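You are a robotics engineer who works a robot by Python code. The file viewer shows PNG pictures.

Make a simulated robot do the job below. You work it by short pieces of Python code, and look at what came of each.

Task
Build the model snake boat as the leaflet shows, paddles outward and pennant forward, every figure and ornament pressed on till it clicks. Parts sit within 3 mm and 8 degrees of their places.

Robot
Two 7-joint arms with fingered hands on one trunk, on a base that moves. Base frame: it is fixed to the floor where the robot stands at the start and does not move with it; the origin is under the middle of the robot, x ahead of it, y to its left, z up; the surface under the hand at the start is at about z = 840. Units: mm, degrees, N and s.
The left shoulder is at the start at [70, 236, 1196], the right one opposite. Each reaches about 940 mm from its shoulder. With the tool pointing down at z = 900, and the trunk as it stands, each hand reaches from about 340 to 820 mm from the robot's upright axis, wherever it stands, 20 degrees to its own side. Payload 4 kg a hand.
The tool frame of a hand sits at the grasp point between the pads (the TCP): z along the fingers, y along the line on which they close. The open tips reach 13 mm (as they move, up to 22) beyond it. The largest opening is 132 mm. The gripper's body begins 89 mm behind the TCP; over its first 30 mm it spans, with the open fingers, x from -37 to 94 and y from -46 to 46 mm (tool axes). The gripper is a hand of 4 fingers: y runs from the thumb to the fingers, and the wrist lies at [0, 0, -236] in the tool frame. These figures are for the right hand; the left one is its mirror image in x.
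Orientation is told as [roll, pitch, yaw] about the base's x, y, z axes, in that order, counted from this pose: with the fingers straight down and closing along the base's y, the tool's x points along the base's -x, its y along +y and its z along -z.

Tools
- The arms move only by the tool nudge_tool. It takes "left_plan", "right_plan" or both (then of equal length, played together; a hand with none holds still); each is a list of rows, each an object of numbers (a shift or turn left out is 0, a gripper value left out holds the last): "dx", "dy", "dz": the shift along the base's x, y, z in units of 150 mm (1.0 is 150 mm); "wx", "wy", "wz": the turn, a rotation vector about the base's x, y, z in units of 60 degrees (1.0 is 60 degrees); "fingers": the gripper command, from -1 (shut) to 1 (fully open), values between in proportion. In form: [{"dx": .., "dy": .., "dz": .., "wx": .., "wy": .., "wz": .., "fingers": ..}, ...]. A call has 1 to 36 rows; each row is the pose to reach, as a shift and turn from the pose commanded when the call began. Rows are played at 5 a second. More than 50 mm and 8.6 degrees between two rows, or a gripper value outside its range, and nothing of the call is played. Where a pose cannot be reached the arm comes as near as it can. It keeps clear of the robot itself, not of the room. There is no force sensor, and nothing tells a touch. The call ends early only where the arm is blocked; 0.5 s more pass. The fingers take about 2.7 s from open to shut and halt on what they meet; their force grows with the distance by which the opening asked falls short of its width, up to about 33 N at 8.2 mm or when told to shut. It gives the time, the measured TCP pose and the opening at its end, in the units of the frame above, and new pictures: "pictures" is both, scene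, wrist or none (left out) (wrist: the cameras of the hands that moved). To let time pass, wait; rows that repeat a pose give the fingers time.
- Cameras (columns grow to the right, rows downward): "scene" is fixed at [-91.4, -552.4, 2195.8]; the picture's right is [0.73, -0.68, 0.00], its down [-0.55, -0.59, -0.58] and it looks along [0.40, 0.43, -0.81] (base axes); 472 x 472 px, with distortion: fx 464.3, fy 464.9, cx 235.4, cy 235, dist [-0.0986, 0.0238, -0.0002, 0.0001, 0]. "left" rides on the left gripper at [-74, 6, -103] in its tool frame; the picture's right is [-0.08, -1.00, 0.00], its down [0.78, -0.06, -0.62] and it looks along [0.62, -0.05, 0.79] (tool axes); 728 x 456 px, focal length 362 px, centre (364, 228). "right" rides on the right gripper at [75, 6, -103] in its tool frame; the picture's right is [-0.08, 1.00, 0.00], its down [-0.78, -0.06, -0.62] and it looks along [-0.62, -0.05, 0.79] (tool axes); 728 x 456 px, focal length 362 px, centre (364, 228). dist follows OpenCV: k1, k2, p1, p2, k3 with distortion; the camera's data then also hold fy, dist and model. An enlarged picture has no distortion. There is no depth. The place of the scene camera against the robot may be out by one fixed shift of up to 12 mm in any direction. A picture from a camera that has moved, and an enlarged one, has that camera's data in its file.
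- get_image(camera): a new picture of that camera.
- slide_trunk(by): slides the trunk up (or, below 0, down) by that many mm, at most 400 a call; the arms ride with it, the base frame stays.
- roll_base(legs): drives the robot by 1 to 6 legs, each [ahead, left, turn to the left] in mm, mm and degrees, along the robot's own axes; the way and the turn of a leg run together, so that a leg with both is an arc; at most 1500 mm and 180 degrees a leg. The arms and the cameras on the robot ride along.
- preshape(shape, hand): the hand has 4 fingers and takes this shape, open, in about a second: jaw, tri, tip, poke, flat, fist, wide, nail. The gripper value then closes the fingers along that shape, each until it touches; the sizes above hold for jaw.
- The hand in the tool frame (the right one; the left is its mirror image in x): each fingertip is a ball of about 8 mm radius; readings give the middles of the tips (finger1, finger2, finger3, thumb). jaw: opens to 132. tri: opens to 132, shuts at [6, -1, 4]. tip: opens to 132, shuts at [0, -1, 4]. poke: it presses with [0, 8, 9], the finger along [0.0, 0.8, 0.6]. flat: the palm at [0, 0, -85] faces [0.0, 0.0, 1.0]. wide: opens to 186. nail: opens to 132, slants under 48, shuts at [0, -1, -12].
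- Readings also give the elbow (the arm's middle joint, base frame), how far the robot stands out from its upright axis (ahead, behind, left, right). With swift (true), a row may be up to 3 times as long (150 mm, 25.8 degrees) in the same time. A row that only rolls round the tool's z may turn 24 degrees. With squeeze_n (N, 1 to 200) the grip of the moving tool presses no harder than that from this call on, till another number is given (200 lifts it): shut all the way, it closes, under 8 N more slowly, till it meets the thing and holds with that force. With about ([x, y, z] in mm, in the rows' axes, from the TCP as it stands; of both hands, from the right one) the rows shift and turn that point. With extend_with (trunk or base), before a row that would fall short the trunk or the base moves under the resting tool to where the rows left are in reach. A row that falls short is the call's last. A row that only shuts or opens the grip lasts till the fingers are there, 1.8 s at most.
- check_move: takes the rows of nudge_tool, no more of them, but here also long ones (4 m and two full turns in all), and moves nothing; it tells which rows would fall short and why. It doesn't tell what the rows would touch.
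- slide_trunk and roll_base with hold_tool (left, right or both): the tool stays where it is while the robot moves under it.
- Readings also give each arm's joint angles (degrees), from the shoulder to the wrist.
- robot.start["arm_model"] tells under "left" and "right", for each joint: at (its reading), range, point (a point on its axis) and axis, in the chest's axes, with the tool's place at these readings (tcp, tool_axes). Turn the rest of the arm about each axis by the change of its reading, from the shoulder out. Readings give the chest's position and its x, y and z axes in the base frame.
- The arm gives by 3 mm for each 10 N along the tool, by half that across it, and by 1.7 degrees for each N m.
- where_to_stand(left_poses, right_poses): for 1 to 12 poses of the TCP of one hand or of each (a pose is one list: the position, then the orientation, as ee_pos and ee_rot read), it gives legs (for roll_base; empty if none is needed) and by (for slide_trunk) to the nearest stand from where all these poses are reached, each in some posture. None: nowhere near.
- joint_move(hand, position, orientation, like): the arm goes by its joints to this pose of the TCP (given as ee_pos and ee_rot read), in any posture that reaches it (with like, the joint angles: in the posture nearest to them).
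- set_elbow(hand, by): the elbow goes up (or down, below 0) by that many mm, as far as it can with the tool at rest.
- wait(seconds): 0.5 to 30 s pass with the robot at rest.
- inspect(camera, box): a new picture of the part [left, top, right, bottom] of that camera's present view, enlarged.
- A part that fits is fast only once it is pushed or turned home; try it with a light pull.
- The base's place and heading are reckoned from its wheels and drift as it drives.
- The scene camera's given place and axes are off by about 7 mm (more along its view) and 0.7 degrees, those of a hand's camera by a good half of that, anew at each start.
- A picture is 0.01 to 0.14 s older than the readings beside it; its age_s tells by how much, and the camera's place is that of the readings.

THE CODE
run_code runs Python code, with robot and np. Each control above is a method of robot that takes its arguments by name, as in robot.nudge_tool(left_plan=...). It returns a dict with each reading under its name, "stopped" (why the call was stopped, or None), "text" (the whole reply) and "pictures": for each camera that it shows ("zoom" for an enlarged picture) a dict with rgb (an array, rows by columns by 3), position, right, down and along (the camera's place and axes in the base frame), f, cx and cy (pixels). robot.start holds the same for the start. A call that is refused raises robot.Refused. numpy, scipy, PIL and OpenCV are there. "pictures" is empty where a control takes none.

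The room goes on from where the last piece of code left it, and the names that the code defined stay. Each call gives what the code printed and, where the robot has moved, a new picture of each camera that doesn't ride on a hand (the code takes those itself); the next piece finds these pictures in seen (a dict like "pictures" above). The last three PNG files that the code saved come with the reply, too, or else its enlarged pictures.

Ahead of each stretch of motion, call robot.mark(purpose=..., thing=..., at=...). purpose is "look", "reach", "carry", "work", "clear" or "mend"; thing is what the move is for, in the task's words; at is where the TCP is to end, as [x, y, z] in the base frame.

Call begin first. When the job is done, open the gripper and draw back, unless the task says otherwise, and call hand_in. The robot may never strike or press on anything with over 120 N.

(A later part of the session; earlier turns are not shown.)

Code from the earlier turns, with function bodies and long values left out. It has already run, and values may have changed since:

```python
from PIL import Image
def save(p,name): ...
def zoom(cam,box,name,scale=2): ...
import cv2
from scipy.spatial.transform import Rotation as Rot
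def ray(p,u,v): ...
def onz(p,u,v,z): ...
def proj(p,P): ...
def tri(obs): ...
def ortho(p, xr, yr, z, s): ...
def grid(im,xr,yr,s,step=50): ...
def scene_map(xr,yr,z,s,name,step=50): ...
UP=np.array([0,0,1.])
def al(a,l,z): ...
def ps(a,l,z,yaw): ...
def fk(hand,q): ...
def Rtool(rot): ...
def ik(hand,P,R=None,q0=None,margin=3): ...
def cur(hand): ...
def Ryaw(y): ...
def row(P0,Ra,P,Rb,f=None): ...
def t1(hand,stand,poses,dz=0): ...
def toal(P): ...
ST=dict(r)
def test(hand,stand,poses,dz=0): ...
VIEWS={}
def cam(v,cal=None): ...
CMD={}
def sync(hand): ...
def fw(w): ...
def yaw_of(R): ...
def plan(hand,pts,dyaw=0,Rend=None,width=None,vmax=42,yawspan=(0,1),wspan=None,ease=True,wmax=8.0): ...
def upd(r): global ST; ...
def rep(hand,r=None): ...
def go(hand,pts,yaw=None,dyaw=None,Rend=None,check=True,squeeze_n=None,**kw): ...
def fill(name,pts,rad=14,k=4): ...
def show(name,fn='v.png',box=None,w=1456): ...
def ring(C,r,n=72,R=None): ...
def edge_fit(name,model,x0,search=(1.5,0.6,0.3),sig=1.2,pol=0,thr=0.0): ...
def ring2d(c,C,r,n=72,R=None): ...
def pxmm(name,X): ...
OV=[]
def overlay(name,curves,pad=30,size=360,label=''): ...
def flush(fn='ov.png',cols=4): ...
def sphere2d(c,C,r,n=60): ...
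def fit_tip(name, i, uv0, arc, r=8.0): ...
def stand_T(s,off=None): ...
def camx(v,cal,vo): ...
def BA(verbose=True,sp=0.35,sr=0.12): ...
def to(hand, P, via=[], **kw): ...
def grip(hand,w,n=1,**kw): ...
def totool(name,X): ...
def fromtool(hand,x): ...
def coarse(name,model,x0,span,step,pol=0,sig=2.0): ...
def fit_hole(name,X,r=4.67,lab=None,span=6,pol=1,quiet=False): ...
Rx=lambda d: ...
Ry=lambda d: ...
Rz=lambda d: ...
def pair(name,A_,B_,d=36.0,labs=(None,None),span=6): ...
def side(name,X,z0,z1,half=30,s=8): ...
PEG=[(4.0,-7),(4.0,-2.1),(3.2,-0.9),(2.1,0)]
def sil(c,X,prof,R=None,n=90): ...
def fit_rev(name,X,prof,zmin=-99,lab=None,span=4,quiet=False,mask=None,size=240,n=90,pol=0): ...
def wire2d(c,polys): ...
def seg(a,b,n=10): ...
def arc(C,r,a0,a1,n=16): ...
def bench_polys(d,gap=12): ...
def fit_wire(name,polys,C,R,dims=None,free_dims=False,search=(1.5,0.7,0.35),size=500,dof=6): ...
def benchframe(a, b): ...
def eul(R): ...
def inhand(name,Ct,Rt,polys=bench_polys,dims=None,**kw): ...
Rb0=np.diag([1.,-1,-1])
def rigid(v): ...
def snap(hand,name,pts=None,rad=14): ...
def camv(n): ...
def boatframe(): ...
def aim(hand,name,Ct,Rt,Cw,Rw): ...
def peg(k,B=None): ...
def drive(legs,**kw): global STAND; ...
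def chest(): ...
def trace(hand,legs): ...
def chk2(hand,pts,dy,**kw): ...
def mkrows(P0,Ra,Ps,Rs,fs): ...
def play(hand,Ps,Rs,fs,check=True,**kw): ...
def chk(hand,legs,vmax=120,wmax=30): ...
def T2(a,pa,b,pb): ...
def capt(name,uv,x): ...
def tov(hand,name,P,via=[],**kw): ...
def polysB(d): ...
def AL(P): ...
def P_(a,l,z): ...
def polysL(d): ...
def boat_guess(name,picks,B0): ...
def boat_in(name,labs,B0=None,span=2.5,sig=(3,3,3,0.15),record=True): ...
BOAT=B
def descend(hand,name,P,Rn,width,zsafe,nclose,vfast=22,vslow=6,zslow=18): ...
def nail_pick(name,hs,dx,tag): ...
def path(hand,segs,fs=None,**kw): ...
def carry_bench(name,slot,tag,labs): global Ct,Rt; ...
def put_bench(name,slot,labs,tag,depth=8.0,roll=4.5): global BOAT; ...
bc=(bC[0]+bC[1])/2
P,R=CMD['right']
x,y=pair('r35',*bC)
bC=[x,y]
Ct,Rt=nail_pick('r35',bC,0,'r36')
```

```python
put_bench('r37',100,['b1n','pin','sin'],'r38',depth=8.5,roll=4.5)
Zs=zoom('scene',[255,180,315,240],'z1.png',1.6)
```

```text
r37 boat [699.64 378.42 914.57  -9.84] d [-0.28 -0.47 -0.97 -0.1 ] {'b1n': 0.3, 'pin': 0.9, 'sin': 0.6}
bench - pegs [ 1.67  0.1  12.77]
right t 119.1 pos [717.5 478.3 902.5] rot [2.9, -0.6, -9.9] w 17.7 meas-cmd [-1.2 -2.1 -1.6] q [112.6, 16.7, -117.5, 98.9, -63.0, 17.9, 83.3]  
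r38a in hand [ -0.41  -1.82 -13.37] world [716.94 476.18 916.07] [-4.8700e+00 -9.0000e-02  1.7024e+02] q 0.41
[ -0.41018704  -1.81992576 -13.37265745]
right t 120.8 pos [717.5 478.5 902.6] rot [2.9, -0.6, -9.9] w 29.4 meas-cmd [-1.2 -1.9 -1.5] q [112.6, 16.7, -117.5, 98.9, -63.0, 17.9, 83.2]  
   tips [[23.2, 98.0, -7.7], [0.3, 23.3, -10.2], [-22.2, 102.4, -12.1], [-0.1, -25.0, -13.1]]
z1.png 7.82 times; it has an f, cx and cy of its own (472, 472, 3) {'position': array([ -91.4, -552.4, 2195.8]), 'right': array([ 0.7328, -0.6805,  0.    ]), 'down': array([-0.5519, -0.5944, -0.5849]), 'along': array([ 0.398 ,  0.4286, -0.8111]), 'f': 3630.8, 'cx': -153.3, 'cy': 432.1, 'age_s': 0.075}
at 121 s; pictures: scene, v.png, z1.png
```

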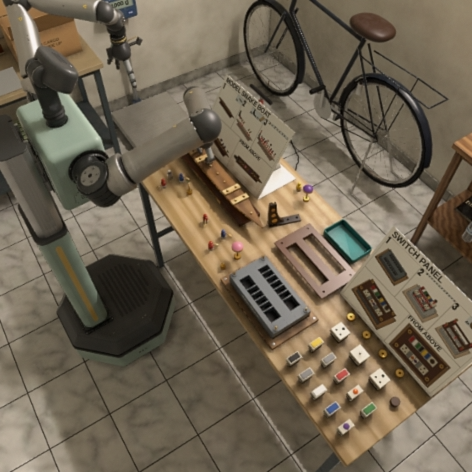

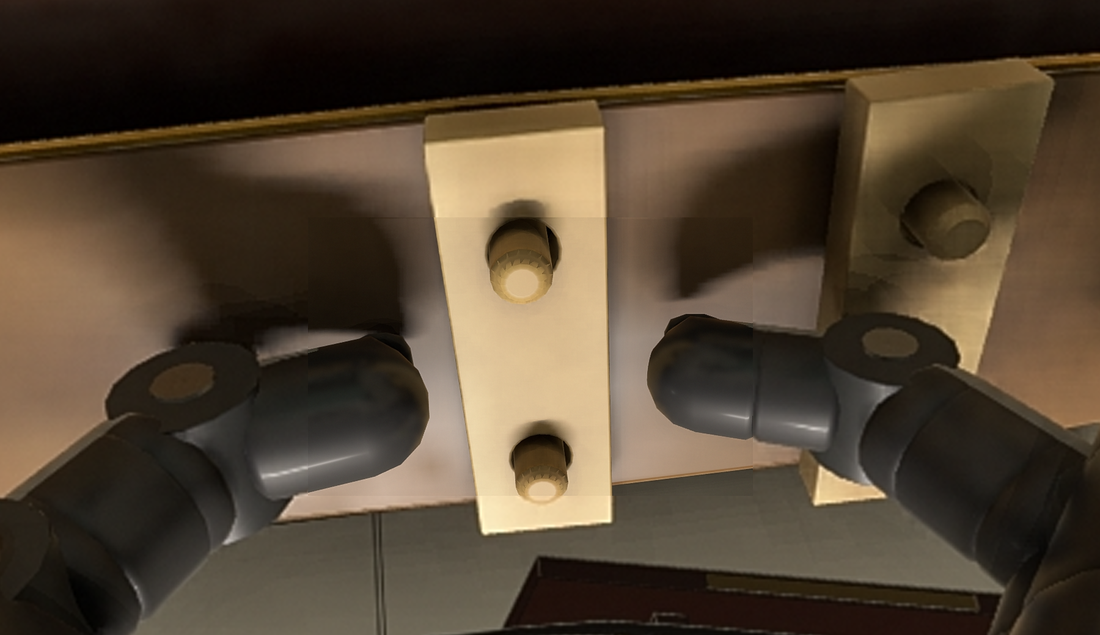

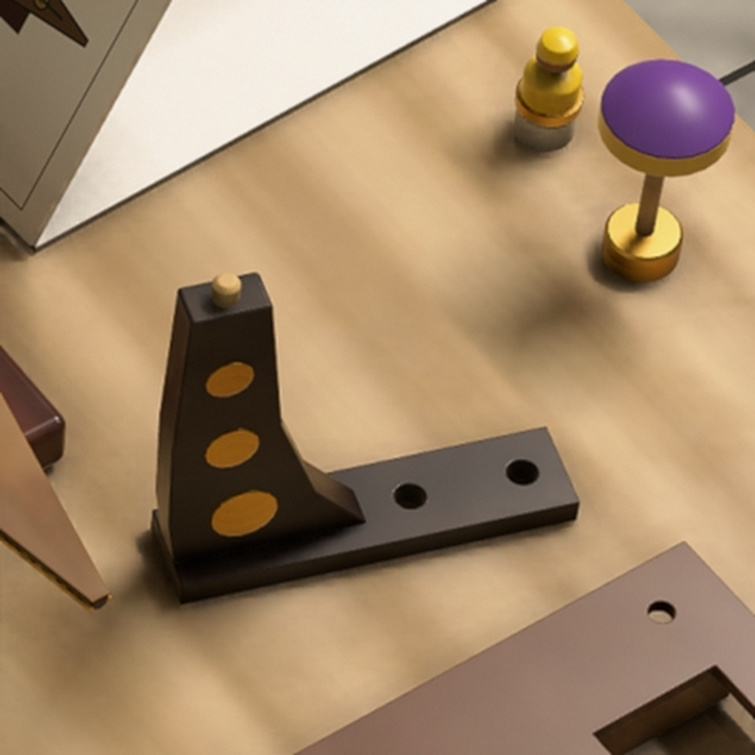

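```python
P,R=CMD['right']
sp_=peg((0,272,0)); print(sp_)
print(chk('right',[([P+[0,0,50],[690,300,1040],[737,92,1030]],159),([[737,92,893]],0),([[737,92,1000]],0),([[690,300,1010],np.r_[sp_[:2],1000]],-70),([np.r_[sp_[:2],950]],0)]))
print(chk('right',[([np.r_[peg((0,303,0))[:2],1060]],90),([np.r_[peg((0,303,0))[:2],1030]],0)]))
print(chk('right',[([[560,200,1000],[462,85,940]],0),([[462,85,860]],0)]))
```

```text
[745.90936865 646.97442919 915.5427112 ]
15 every row is in reach
4 right hand would fall short: row 3, 4 (row 3: the arm would meet the robot's body; short by 24.0 mm and 8.0 degrees; the last pose is in reach with the trunk moved by 50.0 mm; with extend_with the robot looks for a place from which the rows are in reach)
6 right hand would fall short: row 4, 5, 6 (row 4: joint 3, 5 at its end (1 is at the shoulder); short by 20.0 mm and 0.0 degrees; another posture of the arm reaches the last pose; with extend_with the robot looks for a place from which the rows are in reach)
at 121 s; pictures: scene
```

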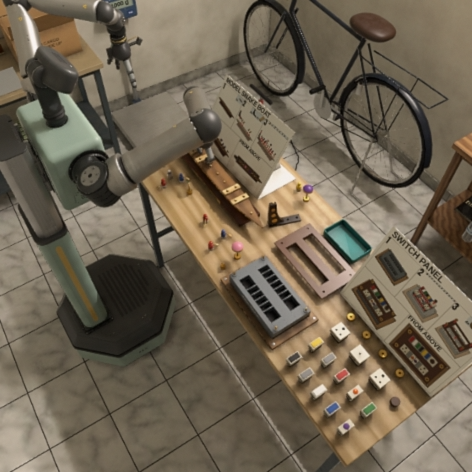

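```python
robot.mark(purpose='reach',thing='stern piece',at=[737,92,893])
go('right',[P+[0,0,45],[690,300,1035],[737,92,1020]],yaw=150,dyaw=160,yawspan=(0.08,0.95))
r=robot.preshape(shape='tip',hand='right'); upd(r)
snap('right','r39','top'); show('r39')
```

```text
right t 127.1 pos [ 735.8   91.9 1019.7] rot [0.0, -0.2, 149.9] w 29.4 meas-cmd [-1.2 -0.1 -0.3] q [130.4, 37.7, -145.0, 71.8, -73.9, 37.7, -134.1]
at 128 s; pictures: scene, v.png
```

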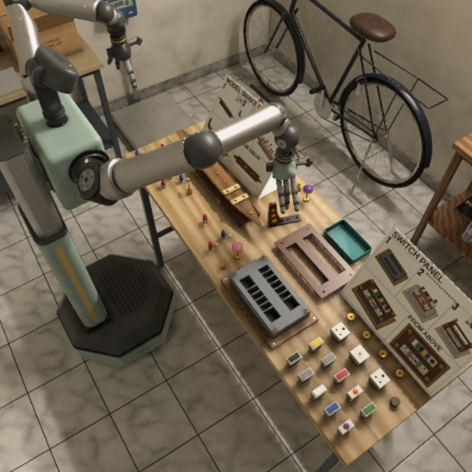

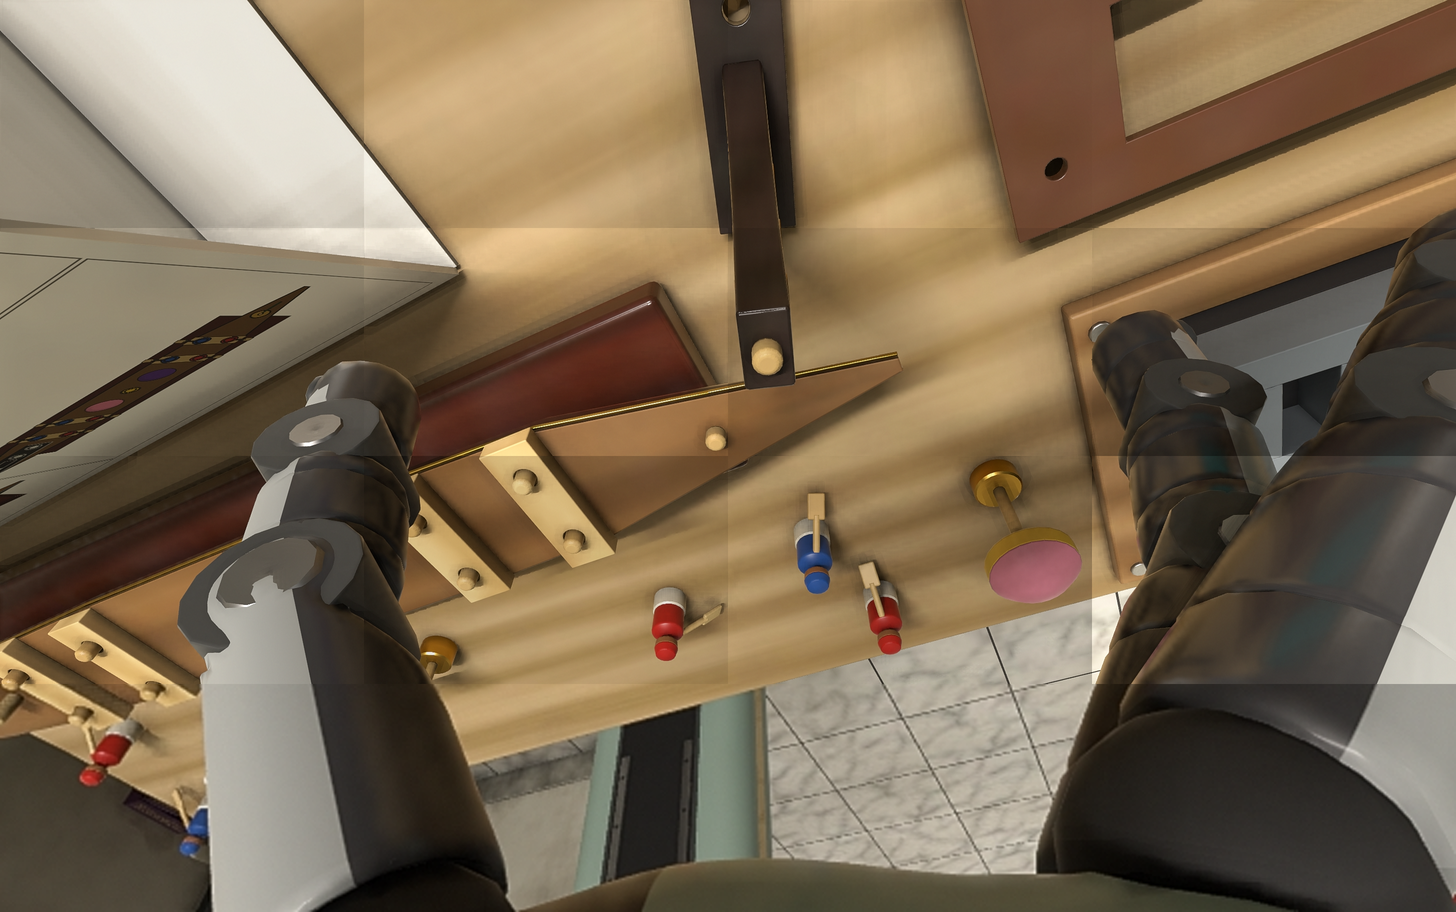

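```python
c=cam('r39'); zb=849.6
H=onz(c,735*2,9*2,zb); a1,a2=onz(c,720*2,233*2,zb),onz(c,795*2,226*2,zb); f1,f2=onz(c,724*2,64*2,zb),onz(c,760*2,60*2,zb)
print(H,a1,a2,np.linalg.norm(a1-a2),np.linalg.norm(f1-f2))
e=H-(a1+a2)/2; print(np.linalg.norm(e)); e/=np.linalg.norm(e); Rs_=np.stack([e,np.cross(UP,e),UP],1); print(eul(Rs_))
c14=cam('r14'); c14=dict(c14); c14['position']=c14['position']+[-3.3,1.0,0]
X,err=tri([(c,767*2,360*2),(c14,135*2,855*2)]); print(X,err,Rs_.T@(X-H))
for z in [950,955,960]:
    q=[Rs_.T@(onz(c,u*2,v_*2,z)-H) for u,v_ in [(739,314),(786,309),(747,388),(795,383)]]; print(z,np.round(q,1).tolist())
print(Rs_.T@(f1-H),Rs_.T@(f2-H))
# side profile from the scene camera
Hs=onz(Zs,410/1.6,495/1.6,zb); H2=onz(Zs,522/1.6,472/1.6,zb); es=(H2-Hs); print(np.linalg.norm(es)); es/=np.linalg.norm(es); ns=np.cross(UP,es)
U,Z=np.meshgrid(np.arange(-100,60,1/6),np.arange(130,-15,-1/6)); Pp=Hs+U[...,None]*es+Z[...,None]*UP-8*ns
uv=proj(Zs,Pp.reshape(-1,3)).reshape(U.shape+(2,)).astype(np.float32); im=cv2.remap(Zs['rgb'],uv[...,0],uv[...,1],cv2.INTER_CUBIC); im=(255*(im/255.)**0.6).astype(np.uint8)
for u in range(-100,60,10): cv2.line(im,((u+100)*6,0),((u+100)*6,870),(0,200,200),1); cv2.putText(im,str(u),((u+100)*6,12),0,.4,(255,255,0),1)
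for z in range(-10,130,10): cv2.line(im,(0,(130-z)*6),(960,(130-z)*6),(0,200,200),1); cv2.putText(im,str(z),(0,(130-z)*6),0,.4,(255,255,0),1)
Image.fromarray(im).save('v.png')
```

```text
[769.32691246  69.59341254 849.6       ] [710.27251616 117.2117122  849.6       ] [695.81586593  91.4238858  849.6       ] 29.563604757026404 12.40636005044764
74.8276832043668
[  0.     0.   -27.65]
[711.40734308  99.49113587 966.48596824] [np.float64(0.5823036678403859), np.float64(0.5823036678402699)] [-65.1797112   -0.39449363 116.88596824]
950 [[-59.4, 6.6, 100.4], [-59.5, -6.2, 100.4], [-83.3, 7.0, 100.4], [-83.3, -7.0, 100.4]]
955 [[-56.9, 6.3, 105.4], [-56.9, -6.1, 105.4], [-80.1, 6.7, 105.4], [-80.1, -6.9, 105.4]]
960 [[-54.3, 6.1, 110.4], [-54.4, -6.0, 110.4], [-76.9, 6.5, 110.4], [-76.9, -6.7, 110.4]]
[-15.61171838   5.65879728   0.        ] [-15.9232543   -6.74365067   0.        ]
34.53012033304742
at 128 s; pictures: v.png
```

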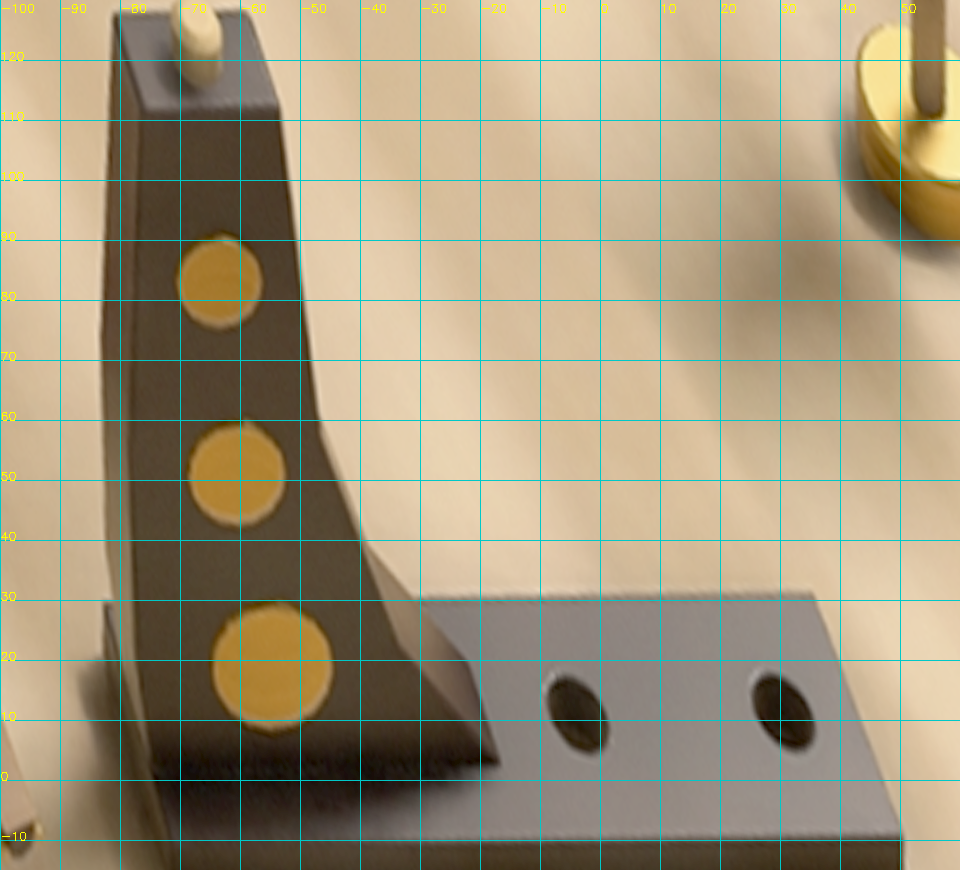

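```python
H=H+Rs_@[0,-0.3,0]
v=VIEWS['r39']; Rn=Rs_@Rb0@v['R'].T@v['cmd'][1]
descend('right','r39',H+Rs_@[-48,0,42.5]+Rn@[0,0.7,0],Rn,32,985,9,vfast=20,vslow=8,zslow=12)
grip('right',0,n=4,squeeze_n=18)
snap('right','r40','top'); show('r40')
```

```text
right t 131.6 pos [727.2  89.1 891.3] rot [0.0, 0.1, 152.4] w 33.9 meas-cmd [-1.  -1.2 -1.7] q [114.2, 46.0, -133.1, 75.4, -69.4, 22.0, -133.8]  
right t 134.3 pos [727.2  89.1 891.3] rot [0.0, 0.1, 152.4] w 11.4 meas-cmd [-1.  -1.2 -1.7] q [114.2, 46.0, -133.1, 75.5, -69.4, 22.0, -133.7]  
   tips [[23.4, 78.4, 2.5], [-0.4, 11.8, 3.9], [-22.9, 84.9, 0.6], [-0.4, -14.4, 3.7]]
at 134 s; pictures: scene, v.png
```

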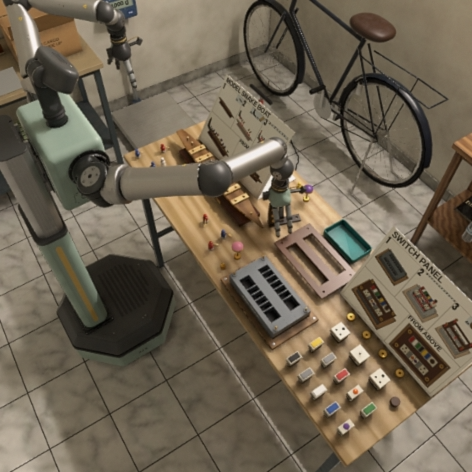

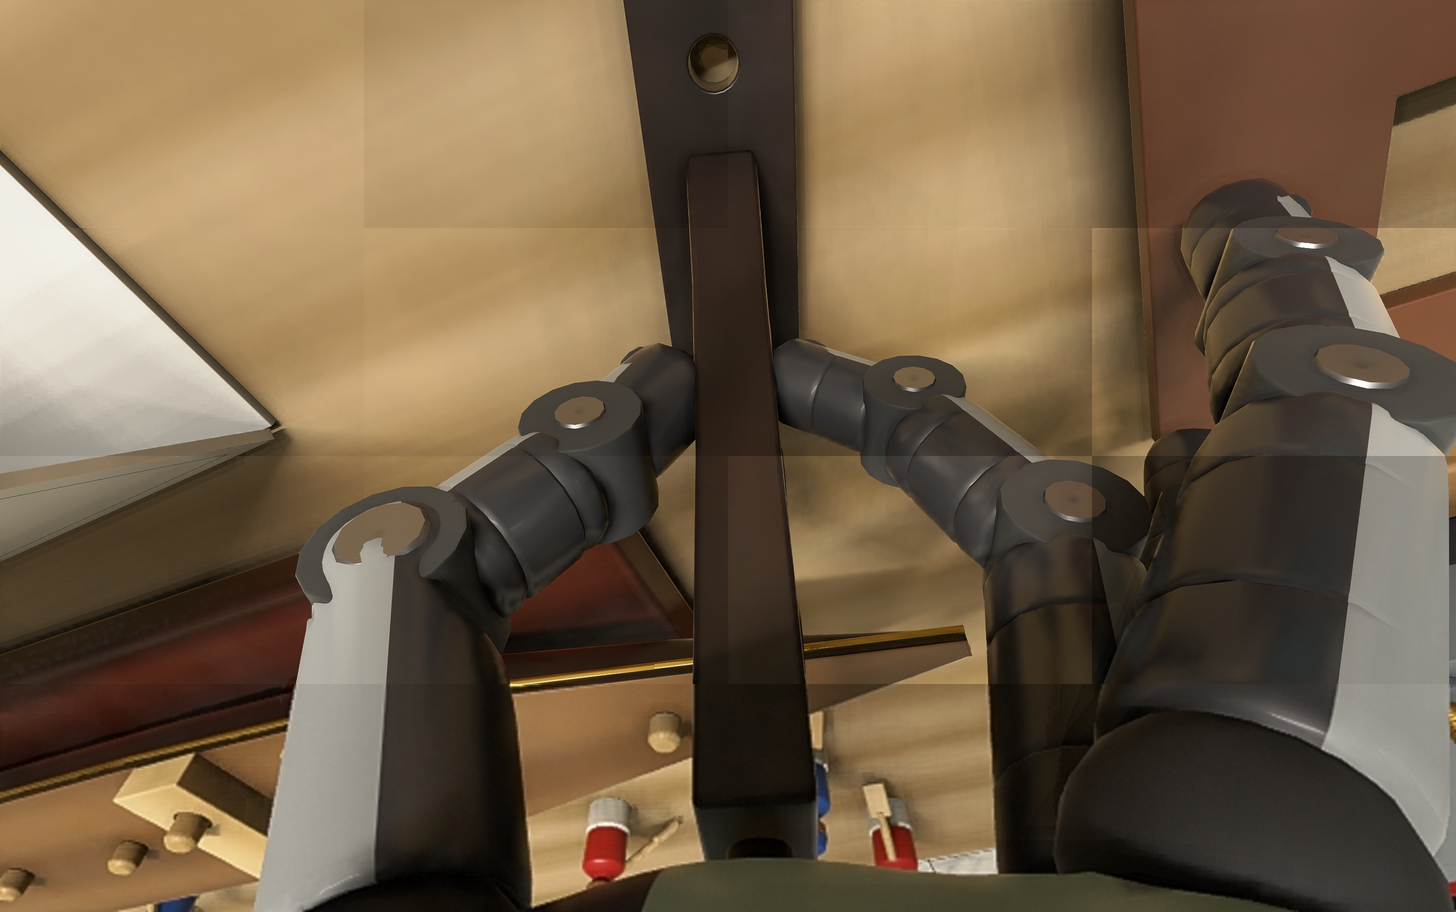

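```python
def stern_polys(d):
    hw,r,xf,pw,xt,xm=d
    P=[arc([0,0,0],r,0,345,24),seg([xf,-5,0],[xf,5,0],8),seg([xt,-5,109],[xt,5,109],8)]
    for s in(-1,1): P+=[seg([8,s*hw,0],[-55,s*hw,0],20),seg([xm,s*pw,58],[xt,s*pw,106],14)]
    return P
SD=np.array([15,4.67,-15.7,6.5,-53.5,-46.5])
c=cam('r40'); H=onz(c,713*2,64*2,849.3)
def fit_dims(name,polys,C,R,dims,idx,search=(1.5,0.7,0.35)):
    c=cam(name); k=pxmm(name,C)
    def un(x):
        d=dims.copy(); d[idx]=x[3:]; return C+[x[0],x[1],0],Rz(x[2])@R,d
    def m(x):
        C_,R_,d=un(x); return wire2d(c,[C_+p@R_.T for p in polys(d)])
    x,q,e=edge_fit(name,m,np.r_[0,0,0,dims[idx]],search=[max(s*k,2) for s in search]); overlay(name,[m(x)[0]],size=700); print(q); return un(x)
H,Rs_,SD=fit_dims('r40',stern_polys,H,Rs_,SD,[0,1,2,3,4],search=(2.5,1.2,0.6,0.35)); print(H,eul(Rs_),SD.round(2))
v=VIEWS['r40']; Ct,Rt=inhand('r40',v['R'].T@(H-v['P']),v['R'].T@Rs_,stern_polys,SD,size=700); flush()
```

```text
0.5545808775207903
[770.05915679  69.382247   849.3       ] [  0.     0.   -26.62] [ 15.24   4.7  -16.03   7.14 -57.93 -46.5 ]
r40 in hand [46.51 -1.72 43.87] world [769.85  69.52 848.  ] [  0.75   0.28 -27.78] q 0.31
at 134 s; pictures: ov.png
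```

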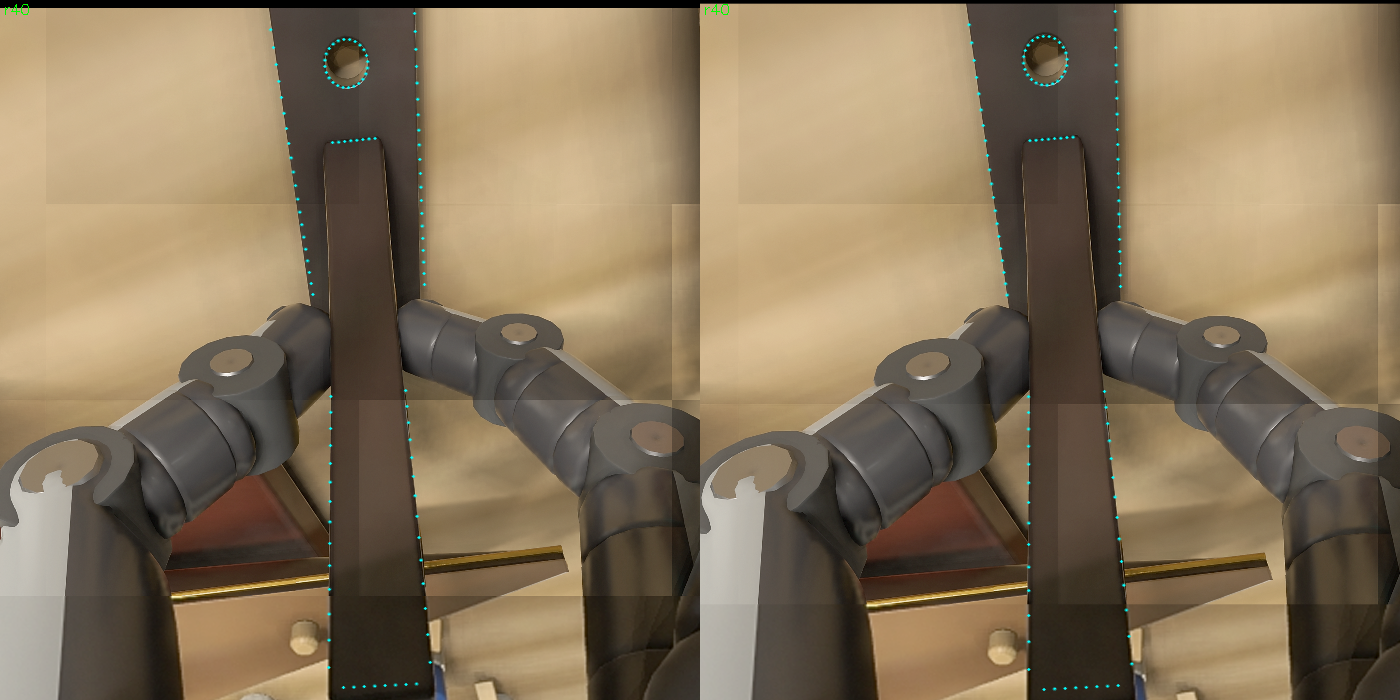

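```python
def stern_polys(d):
    hw,r,xf,pw,xt,xm,zt=d
    P=[arc([0,0,0],r,0,345,24),seg([xf,-5,0],[xf,5,0],8),seg([xt,-5,zt],[xt,5,zt],8)]
    for s in(-1,1): P+=[seg([8,s*hw,0],[-55,s*hw,0],20),seg([xm,s*pw,58],[xt,s*pw,106],14)]
    return P
c=cam('r40'); v=VIEWS['r40']; H0=v['P']+v['R']@Ct; Rr=v['R']@Rt
o=Rr.T@(c['position']-H0); d=Rr.T@ray(c,752*2,800*2); print('top edge at x=-54:',o+d*(-54-o[0])/d[0])
SD=np.array([15,4.67,-15.8,6.9,-54,-46.5,(o+d*(-54-o[0])/d[0])[2]]); e0=eul(Rr)
def un(x):
    d=SD.copy(); d[[2,3,6]]=x[5:]; return H0+x[:3],Rot.from_euler('xyz',[e0[0]+x[3],0,e0[2]+x[4]],degrees=True).as_matrix(),d
def m(x):
    C_,R_,d=un(x); return wire2d(c,[C_+p@R_.T for p in stern_polys(d)])
x,q,e=edge_fit('r40',m,np.r_[np.zeros(5),SD[[2,3,6]]],search=(16,8,4,3)); H,Rs_,SD=un(x); print(H,eul(Rs_),SD.round(2),q)
Ct,Rt=inhand('r40',v['R'].T@(H-v['P']),v['R'].T@Rs_,stern_polys,SD,size=700)
P=CMD['right'][0]
Pn,Rn=aim('right','r40',Ct,Rt,peg((0,230,9+40)),Rz(BOAT[3]-90)); print(Pn)
robot.mark(purpose='carry',thing='stern piece',at=[float(q) for q in Pn-[0,0,57]])
go('right',[P+[0,0,30]],vmax=9)
snap('right','r41',[fromtool('right',Ct+Rt@p) for p in np.array([[0,0,0],[-40,0,0],[-48,0,70],[-54,0,105]])],rad=16)
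Ct,Rt=inhand('r41',Ct,Rt,stern_polys,SD,size=700,search=(2.5,1.2,0.6,0.35)); flush()
```

```text
top edge at x=-54: [-54.           0.17500066 113.58464679]
[770.21031689  69.23191964 850.50708162] [  0.79   0.   -27.82] [ 15.     4.67 -15.45   6.92 -54.   -46.5  111.99] 0.15027736614754583
r40 in hand [46.98 -1.64 41.37] world [770.22  69.23 850.5 ] [ 7.900e-01 -2.000e-02 -2.781e+01] q 0.34
[ 746.00145031  652.84859914 1007.0705413 ]
right t 136.0 pos [724.7  89.  922.3] rot [0.0, 0.1, 152.4] w 11.4 meas-cmd [-3.5 -1.3 -0.7] q [117.6, 46.1, -132.8, 75.8, -72.8, 23.3, -134.7]  
r41 in hand [47.07 -1.62 41.36] world [767.32  69.69 880.15] [  0.77   0.35 -27.8 ] q 0.36
at 136 s; pictures: scene, ov.png
```

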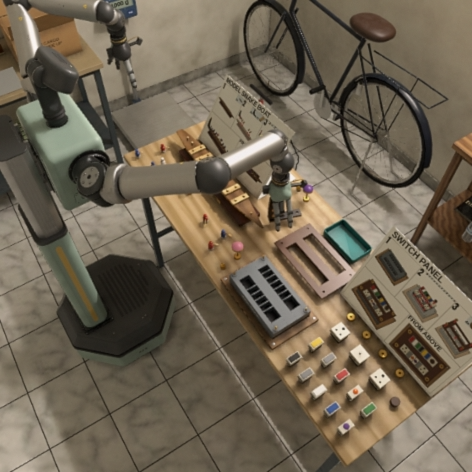

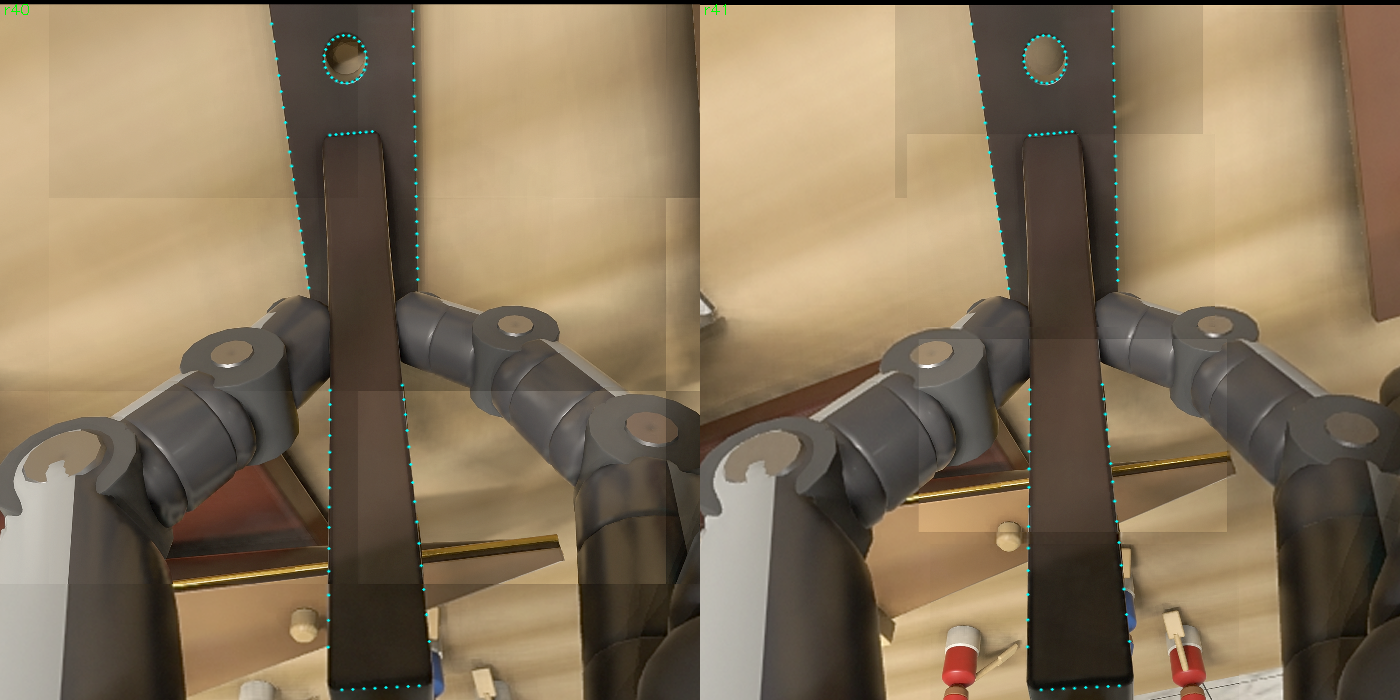

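```python
Pn,Rn=aim('right','r41',Ct,Rt,peg((-28,190,9+22)),Rz(BOAT[3]-90)); P=CMD['right'][0]; print(Pn)
go('right',[P+[-3,3,55],[690,200,1008],[690,440,1005],Pn],Rend=Rn,dyaw=-72,yawspan=(0.08,0.5),vmax=38)
SP=lambda:[fromtool('right',Ct+Rt@p) for p in np.array([[0,0,0],[-40,0,0],[-48,0,70],[-54,0,105]])]
snap('right','r42',[peg('s1'),peg('s2')]+SP(),rad=14); show('r42')
Ct,Rt=inhand('r42',Ct,Rt,stern_polys,SD,size=700,search=(2.5,1.2,0.6,0.35)); OV.clear()
B=boat_in('r42',['s1','s2'],span=2.5,sig=(3,3,0.7,0.15)); flush()
```

```text
[714.68189065 617.9858228  989.10892725]
right t 141.9 pos [714.6 616.9 987.1] rot [0.9, 0.4, 80.4] w 11.0 meas-cmd [-0.1 -1.1 -2. ] q [121.1, -5.5, -112.9, 83.2, -68.0, 34.3, 0.0]  
r42 in hand [47.04 -1.86 41.46] world [707.31 570.06 946.05] [ 5.400e-01 -3.000e-02 -9.986e+01] q 0.39
r42 boat [701.3  378.33 915.5   -9.74] d [ 1.39 -0.56 -0.05 -0.01] {'s1': 0.1, 's2': 0.1}
at 142 s; pictures: scene, v.png, ov.png
```

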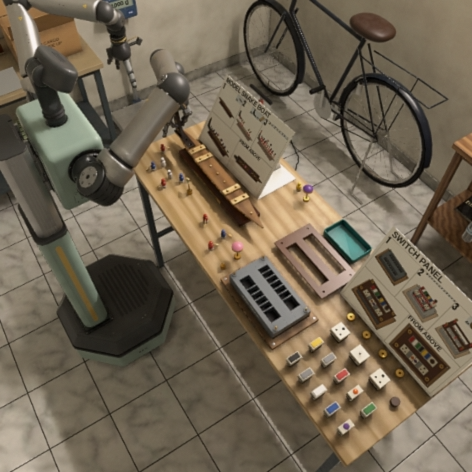

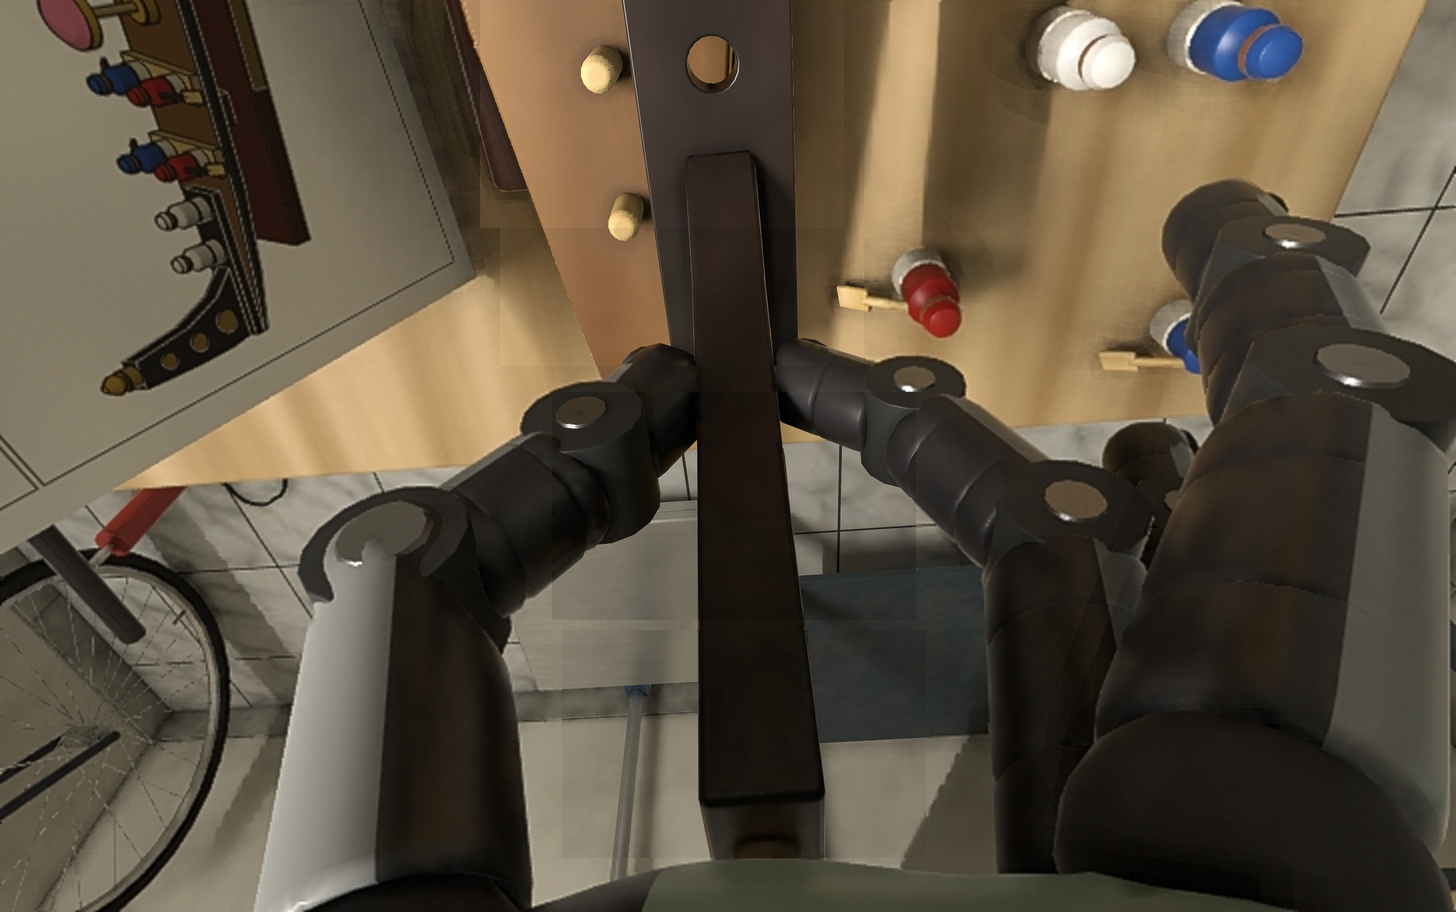

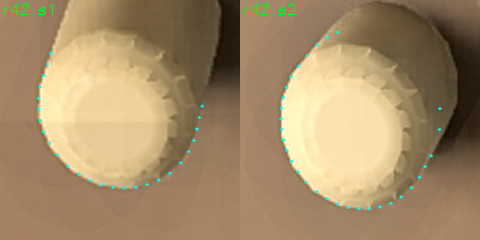

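```python
Pn,Rn=aim('right','r42',Ct,Rt,peg((0,230,9+3),B),Rz(B[3]-90)); P=CMD['right'][0]
go('right',[Pn+[0,0,10],Pn],Rend=Rn,vmax=18)
snap('right','r43',SP(),rad=14)
Ct,Rt=inhand('r43',Ct,Rt,stern_polys,SD,size=700); OV.clear()
v=VIEWS['r43']; H=v['P']+v['R']@Ct; c=cam('r43')
overlay('r43',[ring2d(c,H-[0,0,12],2.1,24)[0],ring2d(c,H-[0,0,14],4,24)[0]],size=800,pad=50); flush()
print(H-peg('s1',B))
```

```text
right t 143.7 pos [746.3 650.7 968.5] rot [1.2, 0.4, 80.5] w 11.0 meas-cmd [-1.6 -2.2 -2.1] q [117.9, -15.0, -117.5, 68.2, -67.4, 38.8, -5.0]  
r43 in hand [46.92 -1.83 41.53] world [739.67 605.27 927.25] [  0.23   0.19 -99.89] q 0.39
[-0.5489277   0.25463343 11.74805461]
at 144 s; pictures: scene, ov.png
```

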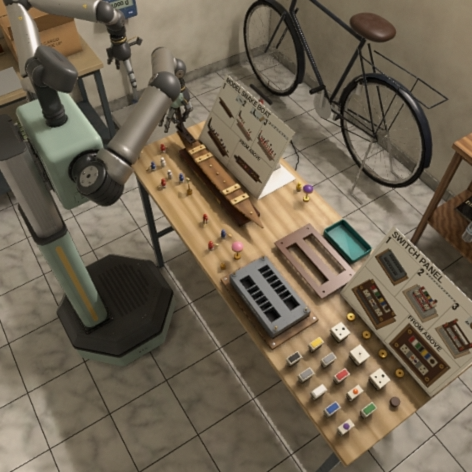

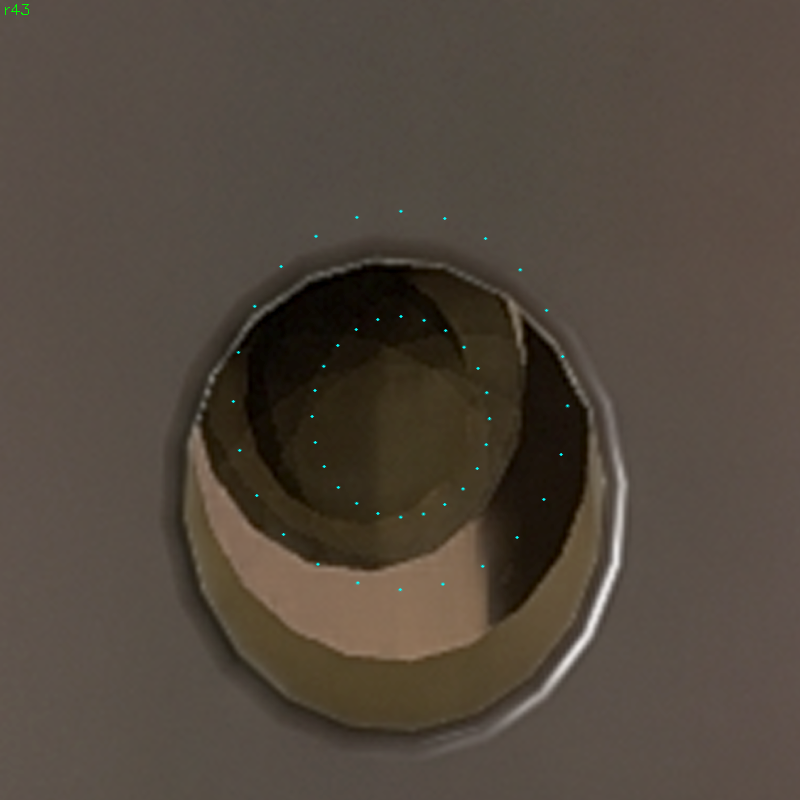

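```python
P,R=CMD['right']; Pn=P+R@[0.45,-1.0,0]+[0,0,-1.5]; R2=R@Rx(0)
go('right',[Pn,Pn+[0,0,-19.0]],vmax=4.5)
snap('right','r44',SP(),rad=14); show('r44',w=1100)
Ct2,Rt2=inhand('r44',Ct,Rt,lambda d:stern_polys(d)[1:],SD); OV.clear()
v=VIEWS['r44']; H=v['P']+v['R']@Ct2
X=fit_rev('r44',H+[0,0,8.3],PEG,zmin=-6.5,span=1,size=400); flush(); print(X-H)
```

```text
right t 145.6 pos [748.4 654.  951.2] rot [1.3, 0.1, 80.6] w 11.1 meas-cmd [-0.4  1.7  1.1] q [116.0, -15.1, -118.0, 68.1, -66.2, 37.0, -4.6]  
r44 in hand [49.18 -1.91 28.24] world [740.92 606.27 923.55] [  1.57 -10.76 -99.76] q 0.22
r44 None [740.34 605.18 931.85] q 1.06
[-0.58463367 -1.08373102  8.3       ]
at 146 s; pictures: scene, v.png, ov.png
```

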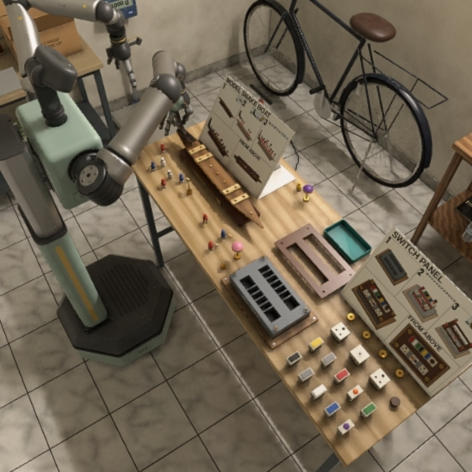

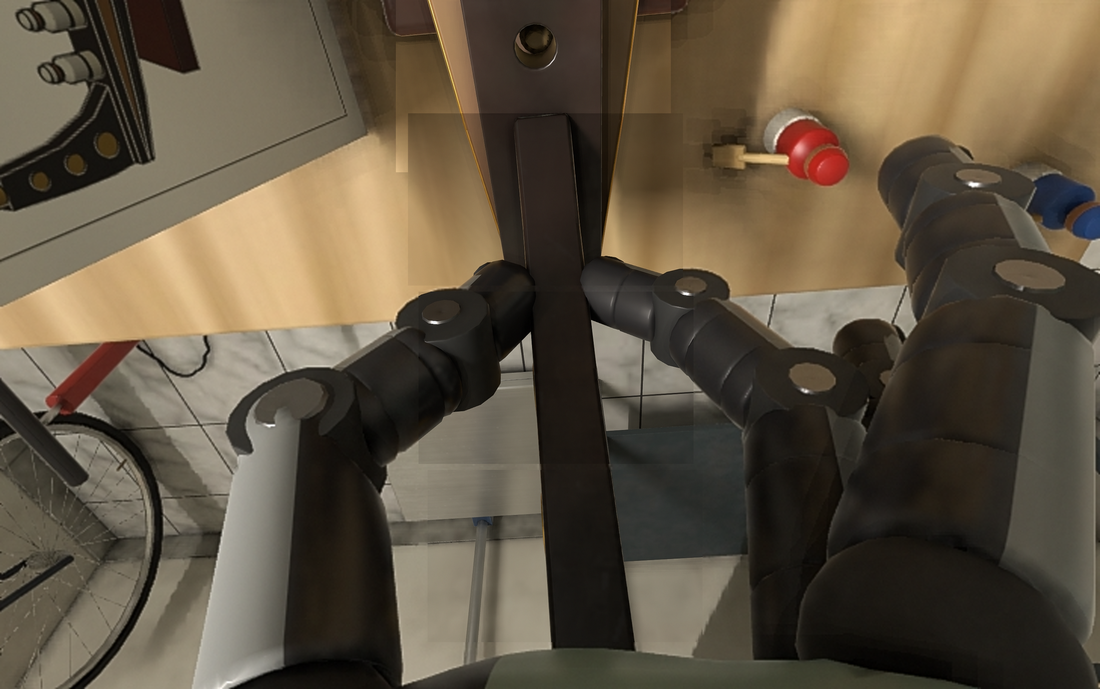

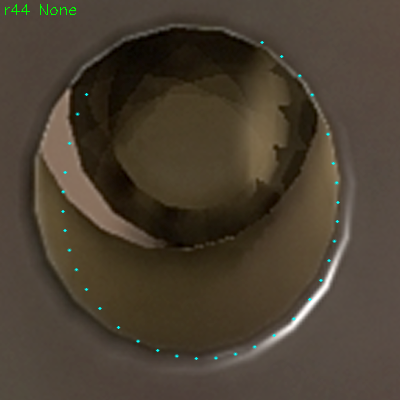

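```python
robot.mark(purpose='mend',thing='stern piece',at=[float(q) for q in cur('right')[0]])
P,R=CMD['right']
play('right',[P+[0,0,2.5]]*3,[R]*3,[None,fw(17),fw(17)],check=False,squeeze_n=200); print(ST['right_fingertips'])
snap('right','r45',SP(),rad=16); show('r45',w=1100)
zoom('scene',[165,105,215,155],'z1.png',1.6);
```

```text
right t 146.8 pos [748.  650.8 951.9] rot [1.3, 0.3, 80.5] w 16.6 meas-cmd [-0.8 -1.5 -0.7] q [116.0, -15.0, -118.1, 68.3, -66.5, 37.0, -4.6]  
[[23.5, 77.4, 3.3], [0.5, 13.8, 4.8], [-23.3, 77.6, 4.3], [-0.5, -17.6, 2.9]]
z1.png 9.25 times; it has an f, cx and cy of its own (472, 472, 3) {'position': array([ -91.4, -552.4, 2195.8]), 'right': array([ 0.7328, -0.6805,  0.    ]), 'down': array([-0.5519, -0.5944, -0.5849]), 'along': array([ 0.398 ,  0.4286, -0.8111]), 'f': 4294.2, 'cx': 659.3, 'cy': 1212.8, 'age_s': 0.071}
at 147 s; pictures: scene, v.png, z1.png
```

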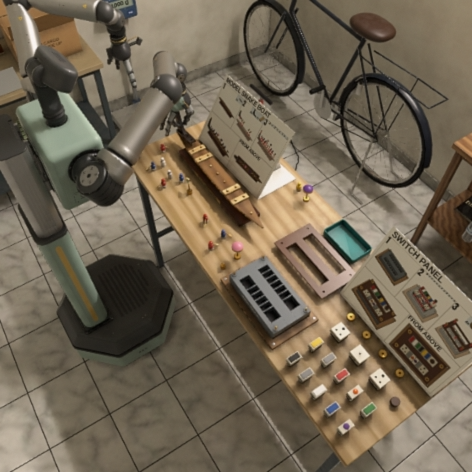

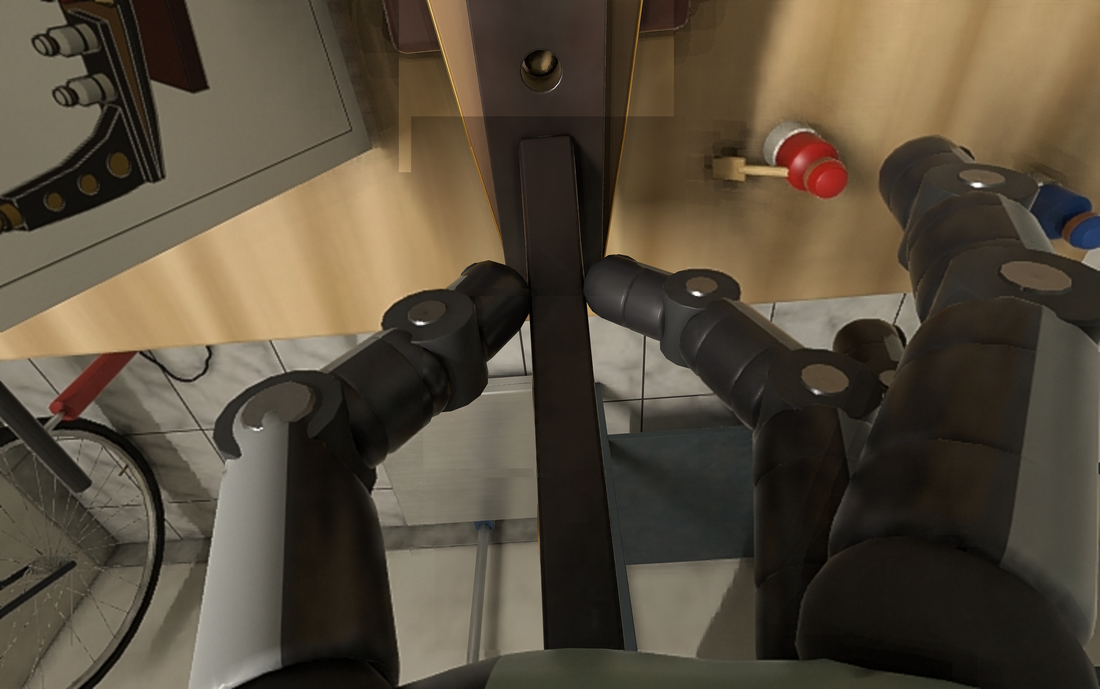

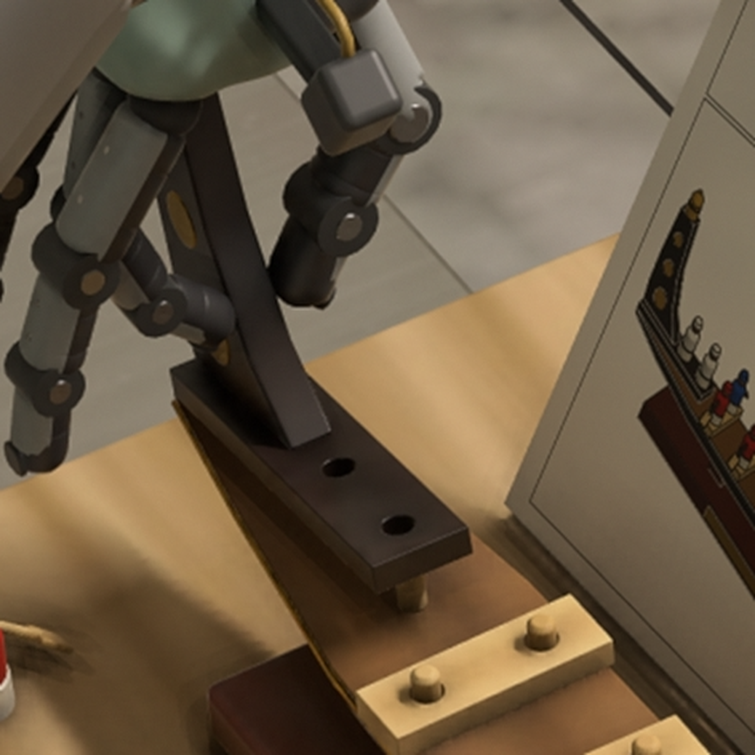

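```python
sp2=lambda d:[p for i,p in enumerate(stern_polys(d)) if i!=2]
v=VIEWS['r45']; c=cam('r45')
H44=VIEWS['r44']['P']+VIEWS['r44']['R']@Ct2; R44=VIEWS['r44']['R']@Rt2
H0=onz(c,541/1100*2912,71/1100*2912,H44[2])
H,Rs_,q=fit_wire('r45',sp2,H0,R44,SD,search=(2.5,1.2,0.6,0.35),size=700); print(H,eul(Rs_),q)
Hb=H-Rs_[:,2]*8.8
overlay('r45',[ring2d(c,Hb,4.67,36,Rs_)[0],ring2d(c,H,4.67,36,Rs_)[0]],size=700,pad=25); flush()
print(Hb,peg('s1',B),v['P'])
```

```text
[741.12451782 607.399342   919.88979423] [   0.95   -2.21 -100.1 ] 0.5596336609151393
[741.20817249 607.0392484  911.09756275] [740.22317394 605.0119205  915.4974503 ] [747.87637679 650.83348549 951.62642409]
at 147 s; pictures: ov.png
```

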